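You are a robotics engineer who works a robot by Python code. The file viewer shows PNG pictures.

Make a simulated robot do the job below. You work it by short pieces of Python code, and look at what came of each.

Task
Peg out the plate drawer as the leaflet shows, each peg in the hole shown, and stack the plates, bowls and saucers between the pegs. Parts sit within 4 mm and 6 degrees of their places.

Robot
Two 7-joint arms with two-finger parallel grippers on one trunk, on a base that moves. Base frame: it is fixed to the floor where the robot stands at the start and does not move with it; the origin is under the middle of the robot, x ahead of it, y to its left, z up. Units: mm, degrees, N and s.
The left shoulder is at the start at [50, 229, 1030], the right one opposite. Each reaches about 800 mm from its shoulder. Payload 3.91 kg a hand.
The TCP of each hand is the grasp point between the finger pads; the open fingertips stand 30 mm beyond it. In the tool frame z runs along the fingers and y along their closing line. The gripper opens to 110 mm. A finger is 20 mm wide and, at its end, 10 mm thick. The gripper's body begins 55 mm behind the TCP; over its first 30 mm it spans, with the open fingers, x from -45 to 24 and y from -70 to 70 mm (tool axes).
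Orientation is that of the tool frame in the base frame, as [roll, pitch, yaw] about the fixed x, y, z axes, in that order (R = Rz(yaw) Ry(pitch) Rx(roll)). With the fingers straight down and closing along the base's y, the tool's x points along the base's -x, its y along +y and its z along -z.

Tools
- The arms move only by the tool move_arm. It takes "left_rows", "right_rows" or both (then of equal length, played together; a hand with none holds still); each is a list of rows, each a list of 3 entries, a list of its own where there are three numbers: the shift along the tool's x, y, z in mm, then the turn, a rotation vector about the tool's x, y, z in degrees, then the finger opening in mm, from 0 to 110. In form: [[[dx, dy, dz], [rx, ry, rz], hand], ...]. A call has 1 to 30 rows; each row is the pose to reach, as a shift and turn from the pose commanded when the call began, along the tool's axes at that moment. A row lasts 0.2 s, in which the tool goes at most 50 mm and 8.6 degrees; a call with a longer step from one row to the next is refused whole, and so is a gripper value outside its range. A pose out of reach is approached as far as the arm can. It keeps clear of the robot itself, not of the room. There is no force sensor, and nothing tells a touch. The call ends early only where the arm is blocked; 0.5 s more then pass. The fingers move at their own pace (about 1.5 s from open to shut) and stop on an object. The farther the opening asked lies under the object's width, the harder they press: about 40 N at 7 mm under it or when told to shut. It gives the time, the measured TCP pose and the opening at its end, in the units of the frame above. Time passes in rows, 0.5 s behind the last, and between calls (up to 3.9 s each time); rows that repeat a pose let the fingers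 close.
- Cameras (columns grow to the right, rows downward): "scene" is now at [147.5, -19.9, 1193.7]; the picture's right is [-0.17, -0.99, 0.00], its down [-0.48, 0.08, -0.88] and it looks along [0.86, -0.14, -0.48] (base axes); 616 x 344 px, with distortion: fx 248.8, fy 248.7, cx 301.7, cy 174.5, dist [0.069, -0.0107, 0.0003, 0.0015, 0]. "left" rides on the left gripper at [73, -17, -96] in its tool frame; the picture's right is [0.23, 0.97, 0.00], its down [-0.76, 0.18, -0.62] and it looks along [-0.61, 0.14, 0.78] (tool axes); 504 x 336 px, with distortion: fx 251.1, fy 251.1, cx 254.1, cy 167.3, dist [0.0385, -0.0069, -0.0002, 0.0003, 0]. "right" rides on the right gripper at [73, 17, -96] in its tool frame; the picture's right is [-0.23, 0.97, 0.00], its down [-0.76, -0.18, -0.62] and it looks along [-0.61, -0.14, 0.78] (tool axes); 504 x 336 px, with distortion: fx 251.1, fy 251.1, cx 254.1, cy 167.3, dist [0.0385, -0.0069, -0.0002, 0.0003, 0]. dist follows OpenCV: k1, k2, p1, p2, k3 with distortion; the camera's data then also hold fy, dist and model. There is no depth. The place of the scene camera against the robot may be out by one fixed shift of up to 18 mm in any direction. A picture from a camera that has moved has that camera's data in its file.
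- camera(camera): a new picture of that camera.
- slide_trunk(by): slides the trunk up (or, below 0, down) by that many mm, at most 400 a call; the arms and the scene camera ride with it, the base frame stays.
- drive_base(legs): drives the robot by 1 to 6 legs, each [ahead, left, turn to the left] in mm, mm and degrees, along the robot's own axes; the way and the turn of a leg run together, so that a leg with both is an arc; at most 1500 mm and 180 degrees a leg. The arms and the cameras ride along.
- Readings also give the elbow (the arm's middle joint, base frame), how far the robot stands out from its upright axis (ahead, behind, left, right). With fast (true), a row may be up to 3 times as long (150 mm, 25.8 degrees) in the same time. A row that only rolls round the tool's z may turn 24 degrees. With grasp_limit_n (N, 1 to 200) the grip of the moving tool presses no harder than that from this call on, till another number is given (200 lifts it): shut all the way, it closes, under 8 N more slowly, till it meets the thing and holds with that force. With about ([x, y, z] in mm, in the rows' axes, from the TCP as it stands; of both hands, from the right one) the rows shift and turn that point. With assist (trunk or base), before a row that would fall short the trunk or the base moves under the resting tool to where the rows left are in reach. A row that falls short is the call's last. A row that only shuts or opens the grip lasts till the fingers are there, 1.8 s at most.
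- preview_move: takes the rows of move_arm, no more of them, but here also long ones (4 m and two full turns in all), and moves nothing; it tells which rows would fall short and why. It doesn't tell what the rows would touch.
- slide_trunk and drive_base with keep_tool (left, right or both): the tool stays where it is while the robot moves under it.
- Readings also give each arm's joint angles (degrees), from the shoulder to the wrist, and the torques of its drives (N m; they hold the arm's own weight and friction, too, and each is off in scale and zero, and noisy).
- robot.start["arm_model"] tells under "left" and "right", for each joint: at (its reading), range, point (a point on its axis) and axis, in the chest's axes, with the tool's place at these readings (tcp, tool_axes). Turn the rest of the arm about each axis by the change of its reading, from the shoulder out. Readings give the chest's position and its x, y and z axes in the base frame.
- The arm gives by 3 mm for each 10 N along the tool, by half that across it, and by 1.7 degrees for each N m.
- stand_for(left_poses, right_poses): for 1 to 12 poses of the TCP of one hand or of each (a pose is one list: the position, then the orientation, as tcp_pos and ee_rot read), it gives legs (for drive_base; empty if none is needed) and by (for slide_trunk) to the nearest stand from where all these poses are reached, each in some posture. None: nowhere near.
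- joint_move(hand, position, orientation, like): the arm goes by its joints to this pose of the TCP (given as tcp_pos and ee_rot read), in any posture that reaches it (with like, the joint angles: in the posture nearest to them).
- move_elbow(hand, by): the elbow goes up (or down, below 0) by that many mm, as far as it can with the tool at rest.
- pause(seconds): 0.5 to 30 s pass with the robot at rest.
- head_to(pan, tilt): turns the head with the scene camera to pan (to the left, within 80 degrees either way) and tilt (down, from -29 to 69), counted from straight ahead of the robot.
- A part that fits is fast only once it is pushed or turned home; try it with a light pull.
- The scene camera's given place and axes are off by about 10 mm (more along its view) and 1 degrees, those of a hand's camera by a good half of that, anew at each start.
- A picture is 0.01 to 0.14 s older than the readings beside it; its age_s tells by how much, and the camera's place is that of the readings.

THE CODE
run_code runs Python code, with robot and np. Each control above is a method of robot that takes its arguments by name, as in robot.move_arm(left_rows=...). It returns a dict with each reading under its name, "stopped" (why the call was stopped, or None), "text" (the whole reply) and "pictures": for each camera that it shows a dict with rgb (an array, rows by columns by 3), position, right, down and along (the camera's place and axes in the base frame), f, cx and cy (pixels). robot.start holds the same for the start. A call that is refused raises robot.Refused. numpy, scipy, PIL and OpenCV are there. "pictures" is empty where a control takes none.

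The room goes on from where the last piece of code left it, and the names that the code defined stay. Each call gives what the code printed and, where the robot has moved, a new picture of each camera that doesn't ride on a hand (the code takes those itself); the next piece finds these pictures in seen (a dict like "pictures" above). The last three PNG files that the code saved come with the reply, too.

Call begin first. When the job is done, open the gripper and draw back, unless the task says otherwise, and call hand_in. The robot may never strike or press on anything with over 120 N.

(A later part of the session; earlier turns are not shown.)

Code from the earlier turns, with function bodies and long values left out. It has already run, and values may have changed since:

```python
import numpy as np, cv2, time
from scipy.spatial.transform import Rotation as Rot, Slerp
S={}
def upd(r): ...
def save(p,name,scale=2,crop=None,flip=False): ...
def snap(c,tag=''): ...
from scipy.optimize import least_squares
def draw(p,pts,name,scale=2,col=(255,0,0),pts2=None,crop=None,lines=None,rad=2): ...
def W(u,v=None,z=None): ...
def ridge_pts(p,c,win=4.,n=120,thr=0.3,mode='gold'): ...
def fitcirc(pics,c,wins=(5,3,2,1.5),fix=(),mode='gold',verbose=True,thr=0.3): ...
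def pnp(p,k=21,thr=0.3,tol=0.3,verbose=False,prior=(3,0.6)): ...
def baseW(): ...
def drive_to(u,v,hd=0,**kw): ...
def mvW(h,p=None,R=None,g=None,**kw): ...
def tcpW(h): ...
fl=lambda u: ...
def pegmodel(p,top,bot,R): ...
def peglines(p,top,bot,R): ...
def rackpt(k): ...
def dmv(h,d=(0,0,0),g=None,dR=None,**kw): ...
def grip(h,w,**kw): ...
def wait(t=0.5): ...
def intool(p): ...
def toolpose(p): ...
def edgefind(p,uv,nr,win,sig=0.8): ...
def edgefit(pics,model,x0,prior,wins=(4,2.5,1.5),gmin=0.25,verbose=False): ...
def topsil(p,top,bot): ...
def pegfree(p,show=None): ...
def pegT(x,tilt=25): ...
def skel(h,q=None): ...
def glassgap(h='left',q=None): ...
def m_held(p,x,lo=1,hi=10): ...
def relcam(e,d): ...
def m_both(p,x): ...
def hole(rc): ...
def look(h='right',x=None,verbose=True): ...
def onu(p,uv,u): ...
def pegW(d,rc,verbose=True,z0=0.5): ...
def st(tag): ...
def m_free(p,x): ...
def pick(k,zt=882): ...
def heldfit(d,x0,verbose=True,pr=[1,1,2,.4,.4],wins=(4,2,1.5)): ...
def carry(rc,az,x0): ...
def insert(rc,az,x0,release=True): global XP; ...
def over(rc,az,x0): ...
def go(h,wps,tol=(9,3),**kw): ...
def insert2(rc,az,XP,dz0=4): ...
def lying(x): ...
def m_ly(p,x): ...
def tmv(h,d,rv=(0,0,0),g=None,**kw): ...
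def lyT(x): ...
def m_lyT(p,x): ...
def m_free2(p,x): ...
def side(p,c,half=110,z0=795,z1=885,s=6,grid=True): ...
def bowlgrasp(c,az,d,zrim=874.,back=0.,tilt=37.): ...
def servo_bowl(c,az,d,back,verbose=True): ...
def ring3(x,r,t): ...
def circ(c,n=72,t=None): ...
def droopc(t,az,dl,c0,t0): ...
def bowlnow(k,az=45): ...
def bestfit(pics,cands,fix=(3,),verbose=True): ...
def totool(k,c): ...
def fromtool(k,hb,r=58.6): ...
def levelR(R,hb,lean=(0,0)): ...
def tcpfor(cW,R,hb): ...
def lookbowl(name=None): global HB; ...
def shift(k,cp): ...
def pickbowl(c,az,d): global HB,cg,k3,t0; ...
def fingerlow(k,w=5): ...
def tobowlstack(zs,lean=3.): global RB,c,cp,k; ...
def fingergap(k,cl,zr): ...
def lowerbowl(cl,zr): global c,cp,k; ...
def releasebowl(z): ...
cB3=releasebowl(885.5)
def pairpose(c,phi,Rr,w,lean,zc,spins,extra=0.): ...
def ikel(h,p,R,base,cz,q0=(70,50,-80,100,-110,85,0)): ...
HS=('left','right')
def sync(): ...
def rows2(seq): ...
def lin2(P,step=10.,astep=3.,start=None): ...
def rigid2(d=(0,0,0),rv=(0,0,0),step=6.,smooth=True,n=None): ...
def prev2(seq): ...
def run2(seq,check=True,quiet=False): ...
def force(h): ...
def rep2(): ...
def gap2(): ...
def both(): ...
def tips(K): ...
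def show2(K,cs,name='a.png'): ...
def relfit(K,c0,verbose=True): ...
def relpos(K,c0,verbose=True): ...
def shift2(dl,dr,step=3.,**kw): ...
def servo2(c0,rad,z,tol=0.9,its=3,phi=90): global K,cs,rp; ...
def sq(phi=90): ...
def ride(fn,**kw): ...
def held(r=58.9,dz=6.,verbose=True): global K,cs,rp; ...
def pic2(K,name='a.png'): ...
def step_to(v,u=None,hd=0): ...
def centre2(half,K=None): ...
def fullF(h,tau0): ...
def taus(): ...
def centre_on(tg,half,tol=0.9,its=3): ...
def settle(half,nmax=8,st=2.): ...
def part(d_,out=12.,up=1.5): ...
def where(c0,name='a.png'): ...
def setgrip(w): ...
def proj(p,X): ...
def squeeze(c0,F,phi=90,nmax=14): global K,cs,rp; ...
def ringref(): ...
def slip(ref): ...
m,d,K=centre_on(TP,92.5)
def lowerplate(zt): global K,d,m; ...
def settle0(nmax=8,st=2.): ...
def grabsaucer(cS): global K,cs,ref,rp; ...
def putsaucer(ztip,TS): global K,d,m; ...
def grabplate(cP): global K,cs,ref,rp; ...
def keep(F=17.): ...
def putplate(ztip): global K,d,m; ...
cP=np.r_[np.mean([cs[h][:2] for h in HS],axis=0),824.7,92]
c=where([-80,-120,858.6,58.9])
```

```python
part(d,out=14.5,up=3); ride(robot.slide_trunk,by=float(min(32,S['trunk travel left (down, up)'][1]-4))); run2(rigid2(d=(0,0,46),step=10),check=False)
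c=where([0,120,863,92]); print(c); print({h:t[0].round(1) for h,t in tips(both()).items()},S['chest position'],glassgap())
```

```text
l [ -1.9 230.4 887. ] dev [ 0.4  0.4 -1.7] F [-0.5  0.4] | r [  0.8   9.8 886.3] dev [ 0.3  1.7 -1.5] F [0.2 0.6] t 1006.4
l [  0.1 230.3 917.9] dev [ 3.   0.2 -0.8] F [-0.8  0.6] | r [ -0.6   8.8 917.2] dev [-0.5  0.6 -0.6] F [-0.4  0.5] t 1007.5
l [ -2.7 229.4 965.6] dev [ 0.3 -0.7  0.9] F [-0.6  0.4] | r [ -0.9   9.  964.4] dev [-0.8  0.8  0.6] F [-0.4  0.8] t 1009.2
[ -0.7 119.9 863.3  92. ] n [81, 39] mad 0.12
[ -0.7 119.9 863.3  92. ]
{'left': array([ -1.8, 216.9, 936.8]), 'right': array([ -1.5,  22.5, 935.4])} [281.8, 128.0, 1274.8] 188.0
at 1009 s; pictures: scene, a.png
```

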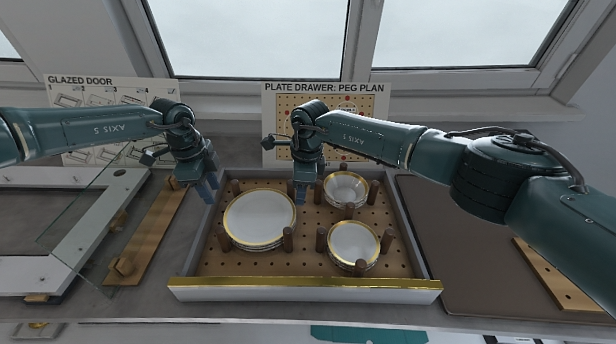

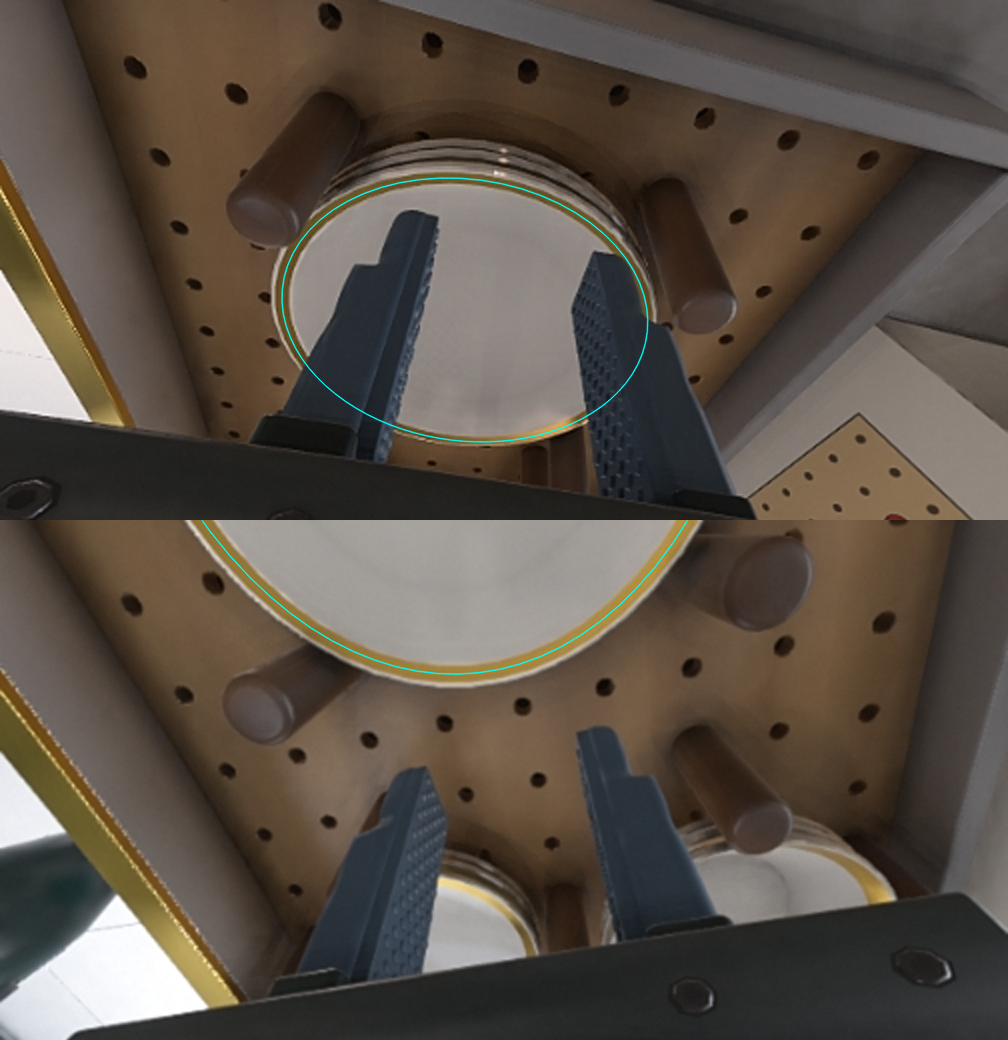

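```python
sync(); run2(rigid2(d=(-40,-120,30),step=14)); setgrip(110); print(glassgap())
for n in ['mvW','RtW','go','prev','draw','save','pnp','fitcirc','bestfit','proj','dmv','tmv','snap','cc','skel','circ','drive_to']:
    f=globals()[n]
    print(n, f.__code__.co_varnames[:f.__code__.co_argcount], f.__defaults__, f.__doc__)
K=both(); save(np.vstack([K[h]['rgb'] for h in HS]),'a.png',2)
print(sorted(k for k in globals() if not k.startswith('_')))
```

```text
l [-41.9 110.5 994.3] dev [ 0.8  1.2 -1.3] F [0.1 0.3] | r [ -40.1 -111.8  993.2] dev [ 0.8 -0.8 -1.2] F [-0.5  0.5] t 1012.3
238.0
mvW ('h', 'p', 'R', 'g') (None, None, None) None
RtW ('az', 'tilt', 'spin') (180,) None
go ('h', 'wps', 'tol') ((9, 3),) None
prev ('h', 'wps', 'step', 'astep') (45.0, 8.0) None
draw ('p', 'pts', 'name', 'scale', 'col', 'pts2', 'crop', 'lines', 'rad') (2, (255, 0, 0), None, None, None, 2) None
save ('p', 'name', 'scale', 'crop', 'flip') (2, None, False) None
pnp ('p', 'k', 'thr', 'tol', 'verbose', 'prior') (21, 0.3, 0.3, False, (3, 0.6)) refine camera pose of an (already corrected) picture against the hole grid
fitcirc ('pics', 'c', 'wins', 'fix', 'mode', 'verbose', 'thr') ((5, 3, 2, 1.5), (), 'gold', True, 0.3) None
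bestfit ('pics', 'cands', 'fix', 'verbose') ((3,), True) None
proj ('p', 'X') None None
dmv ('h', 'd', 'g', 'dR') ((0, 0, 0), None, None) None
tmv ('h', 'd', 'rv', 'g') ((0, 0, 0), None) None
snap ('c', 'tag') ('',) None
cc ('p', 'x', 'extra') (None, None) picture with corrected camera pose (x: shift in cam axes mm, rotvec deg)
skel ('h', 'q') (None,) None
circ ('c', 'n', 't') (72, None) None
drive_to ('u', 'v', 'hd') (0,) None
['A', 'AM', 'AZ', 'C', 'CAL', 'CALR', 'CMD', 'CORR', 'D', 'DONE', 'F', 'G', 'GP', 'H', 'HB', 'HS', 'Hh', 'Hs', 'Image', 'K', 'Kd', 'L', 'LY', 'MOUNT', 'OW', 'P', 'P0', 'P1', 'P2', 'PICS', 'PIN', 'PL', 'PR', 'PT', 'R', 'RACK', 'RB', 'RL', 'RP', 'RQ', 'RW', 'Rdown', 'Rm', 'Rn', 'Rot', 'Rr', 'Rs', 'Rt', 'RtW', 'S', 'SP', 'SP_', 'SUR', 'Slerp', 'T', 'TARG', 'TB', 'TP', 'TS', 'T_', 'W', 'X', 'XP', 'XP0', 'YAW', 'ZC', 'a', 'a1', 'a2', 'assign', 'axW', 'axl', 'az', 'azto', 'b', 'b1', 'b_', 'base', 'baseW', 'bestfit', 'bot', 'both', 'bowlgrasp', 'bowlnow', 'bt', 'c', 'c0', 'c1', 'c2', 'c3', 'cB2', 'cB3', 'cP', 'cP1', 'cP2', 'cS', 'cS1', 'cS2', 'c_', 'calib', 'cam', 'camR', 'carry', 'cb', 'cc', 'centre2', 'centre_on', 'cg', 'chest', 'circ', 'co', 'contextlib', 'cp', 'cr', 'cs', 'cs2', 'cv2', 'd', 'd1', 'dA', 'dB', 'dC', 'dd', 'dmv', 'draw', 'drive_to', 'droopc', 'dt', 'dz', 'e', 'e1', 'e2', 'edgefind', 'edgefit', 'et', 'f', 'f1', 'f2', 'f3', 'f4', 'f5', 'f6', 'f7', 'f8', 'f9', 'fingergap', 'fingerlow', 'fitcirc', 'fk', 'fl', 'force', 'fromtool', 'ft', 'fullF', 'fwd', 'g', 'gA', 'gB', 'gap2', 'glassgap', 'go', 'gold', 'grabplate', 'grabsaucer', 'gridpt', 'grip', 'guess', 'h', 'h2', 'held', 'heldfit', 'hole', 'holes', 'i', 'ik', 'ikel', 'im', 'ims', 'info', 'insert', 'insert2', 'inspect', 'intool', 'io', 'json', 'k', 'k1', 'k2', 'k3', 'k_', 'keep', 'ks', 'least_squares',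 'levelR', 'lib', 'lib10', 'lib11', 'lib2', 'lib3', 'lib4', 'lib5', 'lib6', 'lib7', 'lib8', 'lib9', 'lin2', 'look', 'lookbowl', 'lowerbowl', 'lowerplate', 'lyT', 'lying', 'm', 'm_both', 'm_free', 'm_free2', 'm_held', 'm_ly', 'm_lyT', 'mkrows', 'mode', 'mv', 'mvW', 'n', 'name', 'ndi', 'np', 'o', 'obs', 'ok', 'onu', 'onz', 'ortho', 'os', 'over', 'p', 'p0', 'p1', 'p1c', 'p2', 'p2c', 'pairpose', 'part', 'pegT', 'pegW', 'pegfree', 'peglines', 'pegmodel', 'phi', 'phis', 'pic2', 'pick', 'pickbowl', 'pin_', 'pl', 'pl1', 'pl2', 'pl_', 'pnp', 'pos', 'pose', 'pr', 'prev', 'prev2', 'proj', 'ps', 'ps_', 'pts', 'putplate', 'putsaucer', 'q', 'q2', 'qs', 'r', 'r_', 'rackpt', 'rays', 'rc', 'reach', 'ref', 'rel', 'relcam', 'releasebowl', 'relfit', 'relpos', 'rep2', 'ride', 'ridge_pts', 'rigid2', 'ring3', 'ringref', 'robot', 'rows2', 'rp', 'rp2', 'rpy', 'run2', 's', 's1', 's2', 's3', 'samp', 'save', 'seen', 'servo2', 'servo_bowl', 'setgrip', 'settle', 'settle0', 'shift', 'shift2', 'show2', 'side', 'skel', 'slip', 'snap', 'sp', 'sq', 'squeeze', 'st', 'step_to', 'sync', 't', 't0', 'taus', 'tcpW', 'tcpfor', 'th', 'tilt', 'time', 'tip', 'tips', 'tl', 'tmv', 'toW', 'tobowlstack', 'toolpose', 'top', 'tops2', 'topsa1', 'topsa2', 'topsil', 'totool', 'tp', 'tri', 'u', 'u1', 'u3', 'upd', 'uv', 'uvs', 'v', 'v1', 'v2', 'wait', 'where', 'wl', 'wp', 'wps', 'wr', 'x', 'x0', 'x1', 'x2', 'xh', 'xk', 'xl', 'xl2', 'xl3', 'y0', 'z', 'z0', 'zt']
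at 1014 s; pictures: scene, a.png
```

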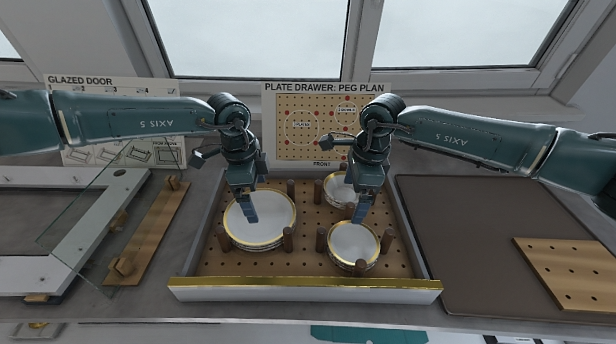

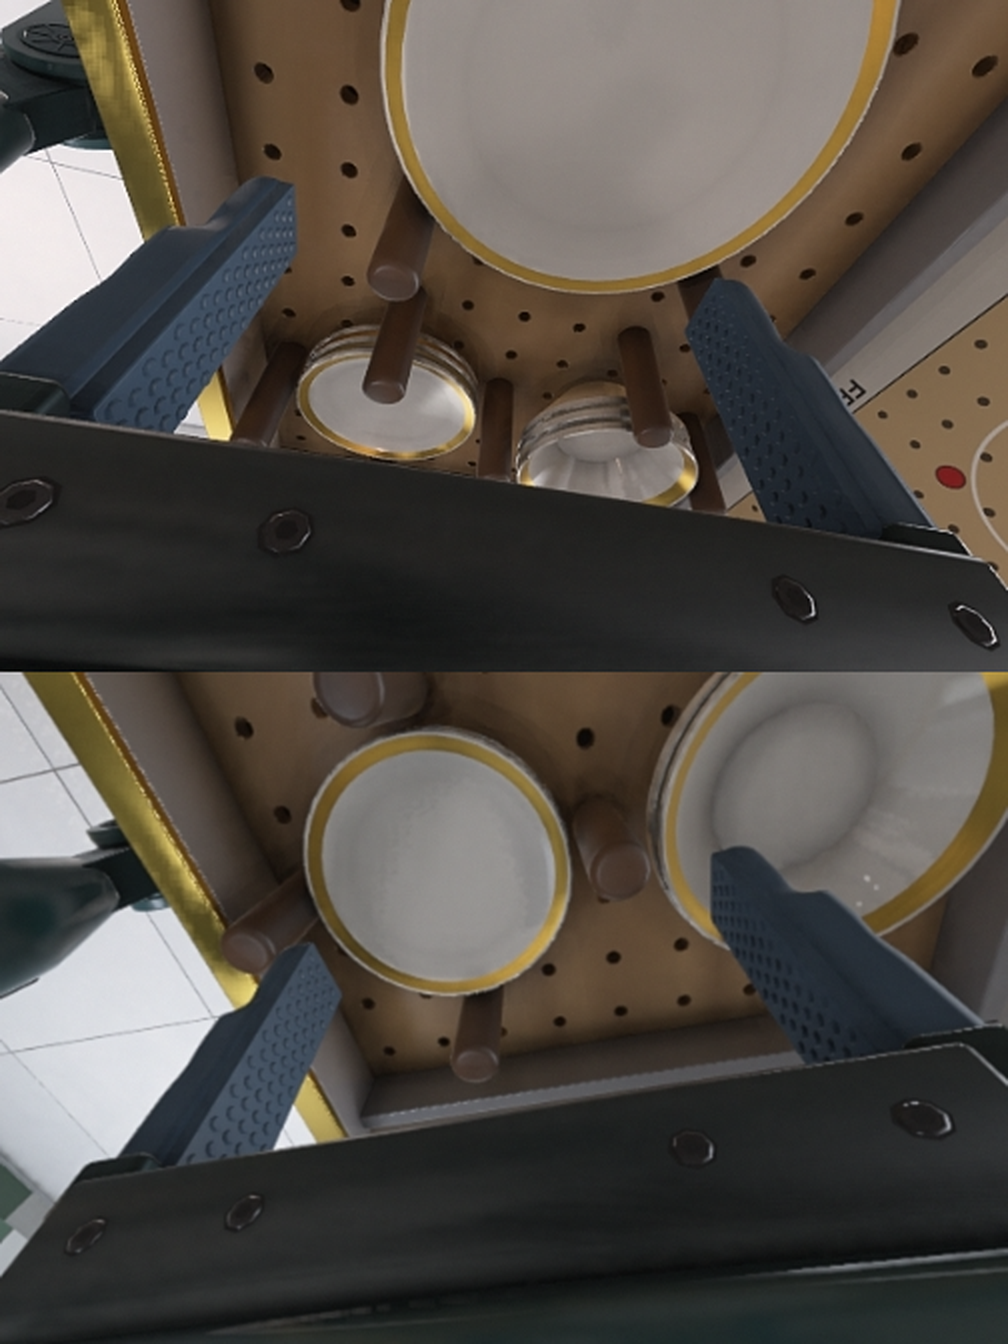

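```python
sync(); 
run2(rigid2(d=(0,0,90),step=14)); print(glassgap())
PEGS=[(0,9),(2,7),(2,11),(4,9),(6,7),(6,11),(8,9),(2,1),(2,5),(6,1),(6,5)]
def model_lines(k):
    L_=[]
    for r_,c_ in PEGS:
        u_,v_=(4-r_)*40.,(6-c_)*40.
        L_.append(proj(k,circ([u_,v_,902.5,11.5])))
    for c_ in ([0,120,863.3,92],[-80,-120,858.4,58.9]):
        L_.append(proj(k,circ(c_)))
    return L_
def check(tag):
    K=both(); ims=[]
    for h in HS:
        k=pnp(K[h],21,prior=(2,.15)); print(h,k.get('nh')); K[h]=k
        ims.append(draw(k,None,None,2,lines=model_lines(k))[:520])
    save(np.vstack(ims),tag,1); return K
KA=check('a.png'); print(cB3 if 'cB3' in globals() else None)
```

```text
l [ -40.   108.6 1086.7] dev [ 1.9 -2.   2.5] F [-0.1  0.6] | r [ -39.4 -111.8 1083.1] dev [ 0.6 -0.2 -0.2] F [-0.5  0.3] t 1015.8
283.0
left 30
right 15
[  81.2 -118.6  885.9   58.6]
at 1016 s; pictures: scene, a.png
```

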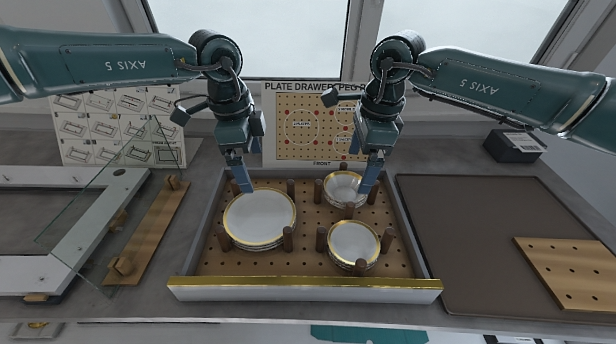

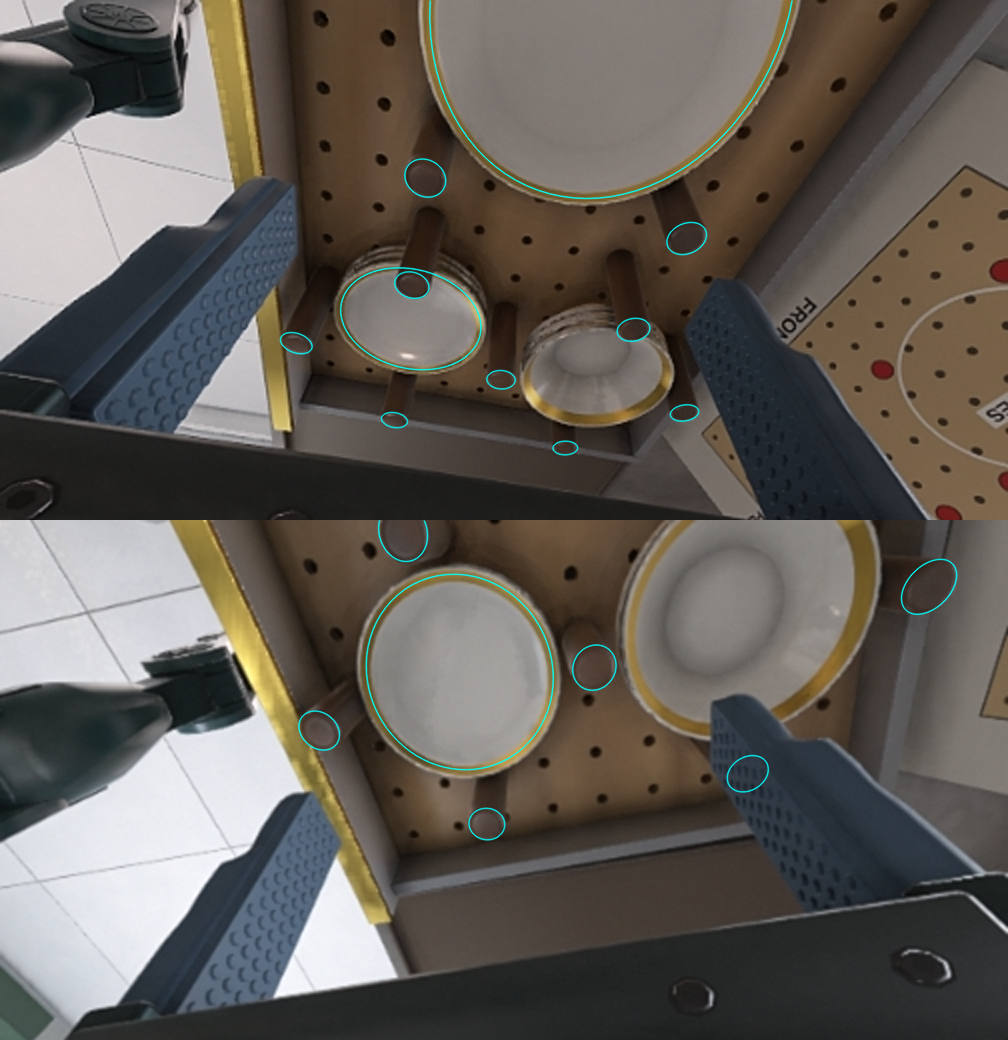

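```python
sync(); run2(rigid2(d=(20,110,0),step=14)); print(glassgap())
KB=check('a.png')
ps=[KA['left'],KA['right'],KB['left'],KB['right']]
for c0 in ([0,120,863.3,92],[-80,-120,858.4,58.9],[80,-120,886,58.6]):
    print(fitcirc(ps,np.array(c0,float),fix=(3,),wins=(3,2,1.5)))
```

```text
l [ -21.7  219.7 1085.7] dev [-1.7  1.1 -1. ] F [-0.   0.6] | r [ -19.5   -2.  1085.2] dev [-0.1 -0.3  2.1] F [-0.2  0.7] t 1018.5
215.0
left 33
right 30
[ -0.8 119.6 862.7  92. ] n [64, 120, 32] mad 0.09
[ -0.8 119.6 862.7  92. ]
[ -80.5 -120.6  858.7   58.9] n [91, 120, 55, 115] mad 0.09
[ -80.5 -120.6  858.7   58.9]
[  81.7 -118.6  884.4   58.6] n [74, 76, 70, 52] mad 0.12
[  81.7 -118.6  884.4   58.6]
at 1019 s; pictures: scene, a.png
```

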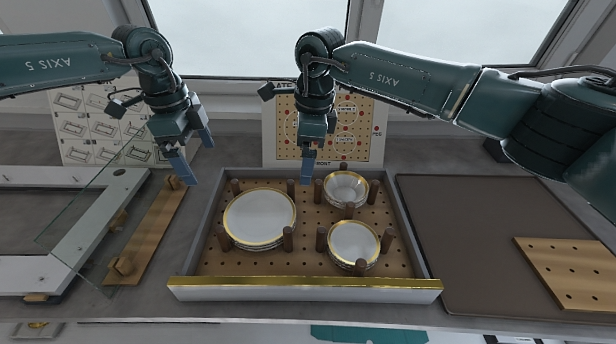

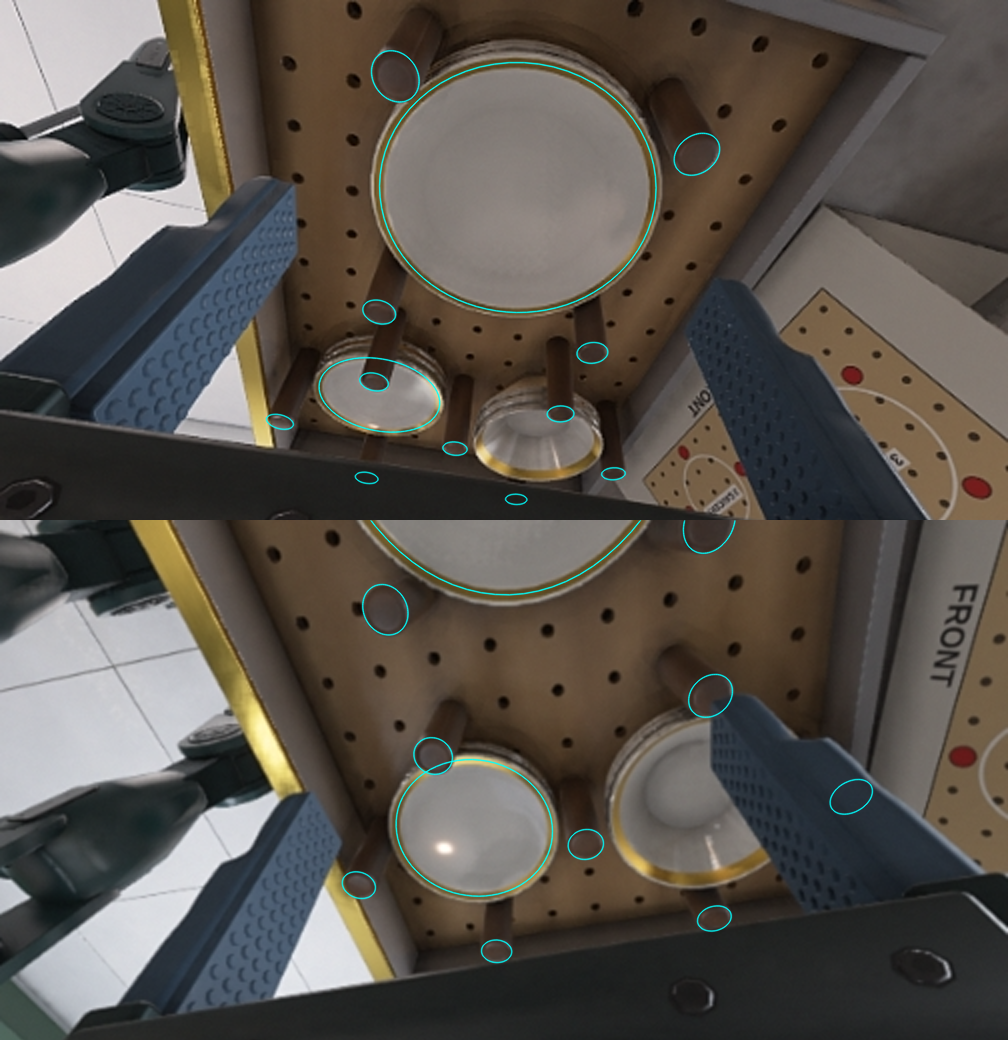

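```python
def tiltfit(ps,c):
    obs=[]
    for k in ps:
        o=ridge_pts(k,c,2.5)
        if len(o)>5: obs.append((k,np.array(o)[:,1:3]))
    def res(x):
        t=np.linspace(0,2*np.pi,1440,endpoint=False)
        X=np.c_[c[3]*np.cos(t),c[3]*np.sin(t),0*t]@Rot.from_rotvec([x[3],x[4],0],degrees=True).as_matrix().T+x[:3]
        X=np.array([W(*p) for p in X]) if False else X
        out=[]
        for k,uv in obs:
            P=proj(k,toB(X)); D=np.linalg.norm(uv[:,None]-P[None],axis=2); j=D.argmin(1)
            T=P[(j+1)%len(P)]-P[j-1]; T/=np.linalg.norm(T,axis=1)[:,None]; e=uv-P[j]
            out.append(e[:,0]*T[:,1]-e[:,1]*T[:,0])
        return np.concatenate(out)
    r=least_squares(res,np.r_[c[:3],0,0],loss='soft_l1',f_scale=.3,diff_step=None,x_scale=1)
    return r.x,np.median(abs(r.fun))
# affine W->base from circ()
p0=circ([0,0,0,0.],4)[0]; Ax=np.array([circ([*e,0.],4)[0]-p0 for e in np.eye(3)])
toB=lambda X: X@Ax+p0
for c0 in ([-0.8,119.6,862.7,92],[-80.5,-120.6,858.7,58.9],[81.7,-118.6,884.4,58.6]):
    x,e=tiltfit(ps,np.array(c0)); print(x.round(1),round(e,2))
sync(); run2(rigid2(d=(-60,-110,0),step=14))
shift2([0,110,0],[0,-130,0],step=12); print(glassgap())
p=snap('scene'); save(p,'b.png',6,crop=(250,70,400,180))
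```

```text
[ -0.8 119.6 862.8   0.1   0. ] 0.08
[ -80.5 -120.5  858.8   -0.4    0.1] 0.09
[  81.6 -118.8  884.6    0.7   -0.7] 0.11
l [ -82.2  110.  1085.2] dev [-0.5  0.3 -0.5] F [-0.3  0.3] | r [ -79.6 -112.3 1082.7] dev [-0.1 -0.3 -2.5] F [0.6 0.7] t 1021.7
l [ -81.3  220.7 1086.5] dev [0.4 0.9 0.8] F [0.3 0.6] | r [ -79.6 -241.9 1083.1] dev [-0.1  0.2 -2.1] F [-0.3  0.3] t 1024.4
213.0
at 1024 s; pictures: scene, b.png
```

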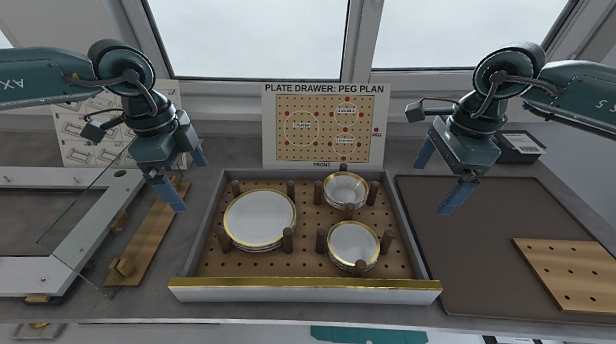

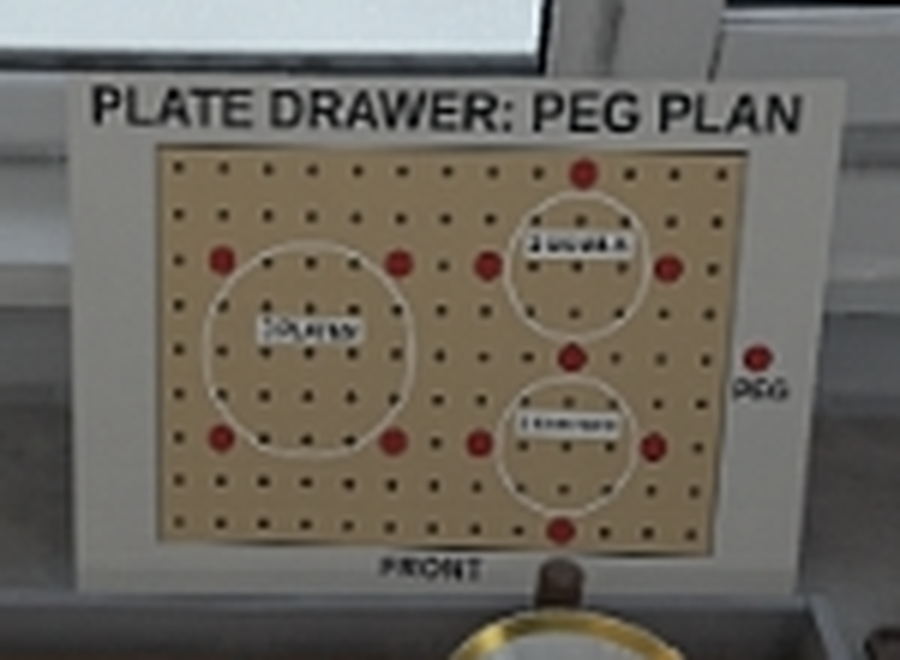

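```python
r=ride(robot.drive_base,legs=[[-200,-60,0]]); print(baseW(),glassgap())
upd(robot.pause(seconds=3))
p=snap('scene'); save(p,'b.png',3,crop=(100,50,580,280)); print({k:v for k,v in S.items() if 'open' in k.lower() or 'grip' in k.lower()})
```

```text
l [-282.   157.2 1085.7] dev [0.9 0.6 1.9] F [0.  0.7] | r [-281.6 -303.8 1083.3] dev [-0.1  1.4  0.1] F [0.1 0.5] t 1026.3
[-761.7  -60.7    0.4] 290.0
{'left_grip_width': 109.7, 'right_grip_width': 109.6}
at 1029 s; pictures: scene, b.png
```

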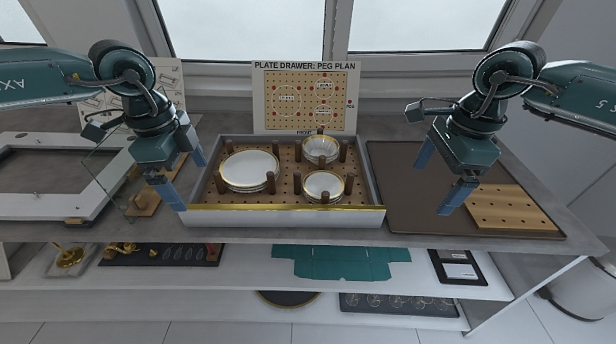

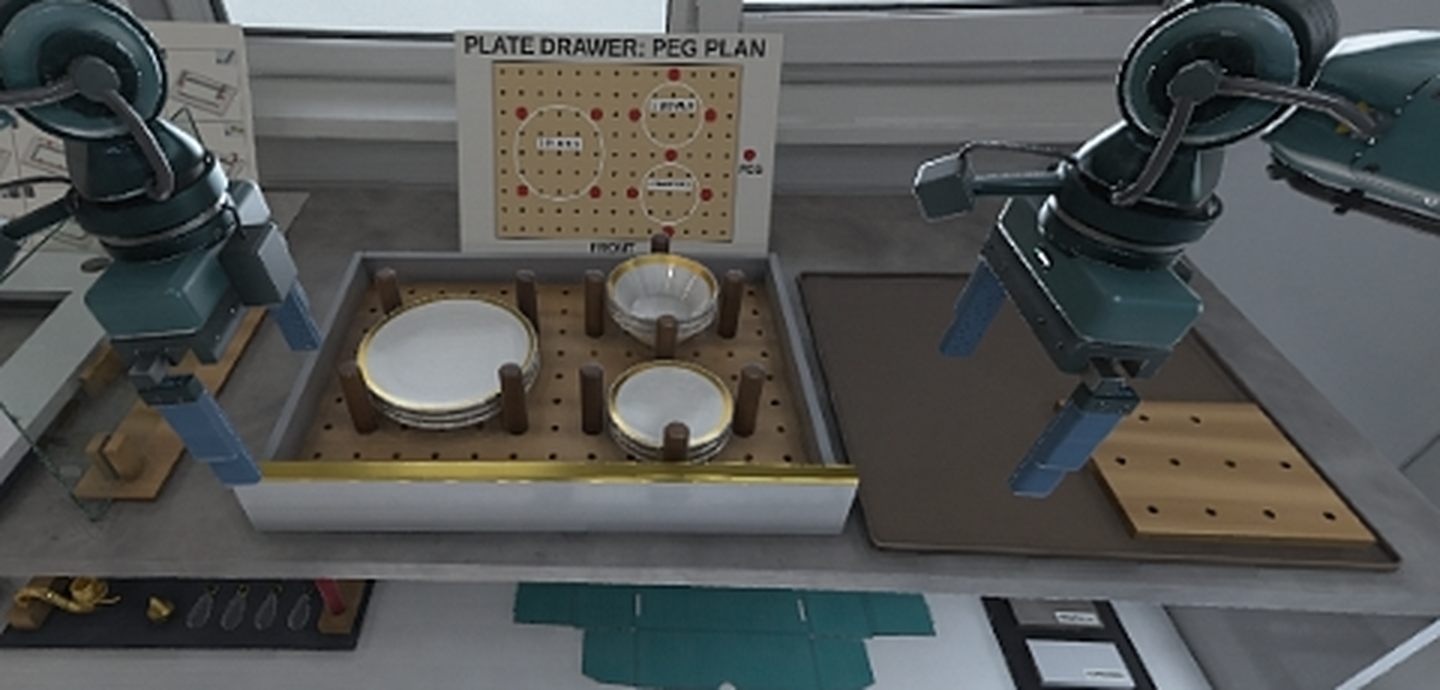

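Request:
hand_in()

```text
Handed in.
```

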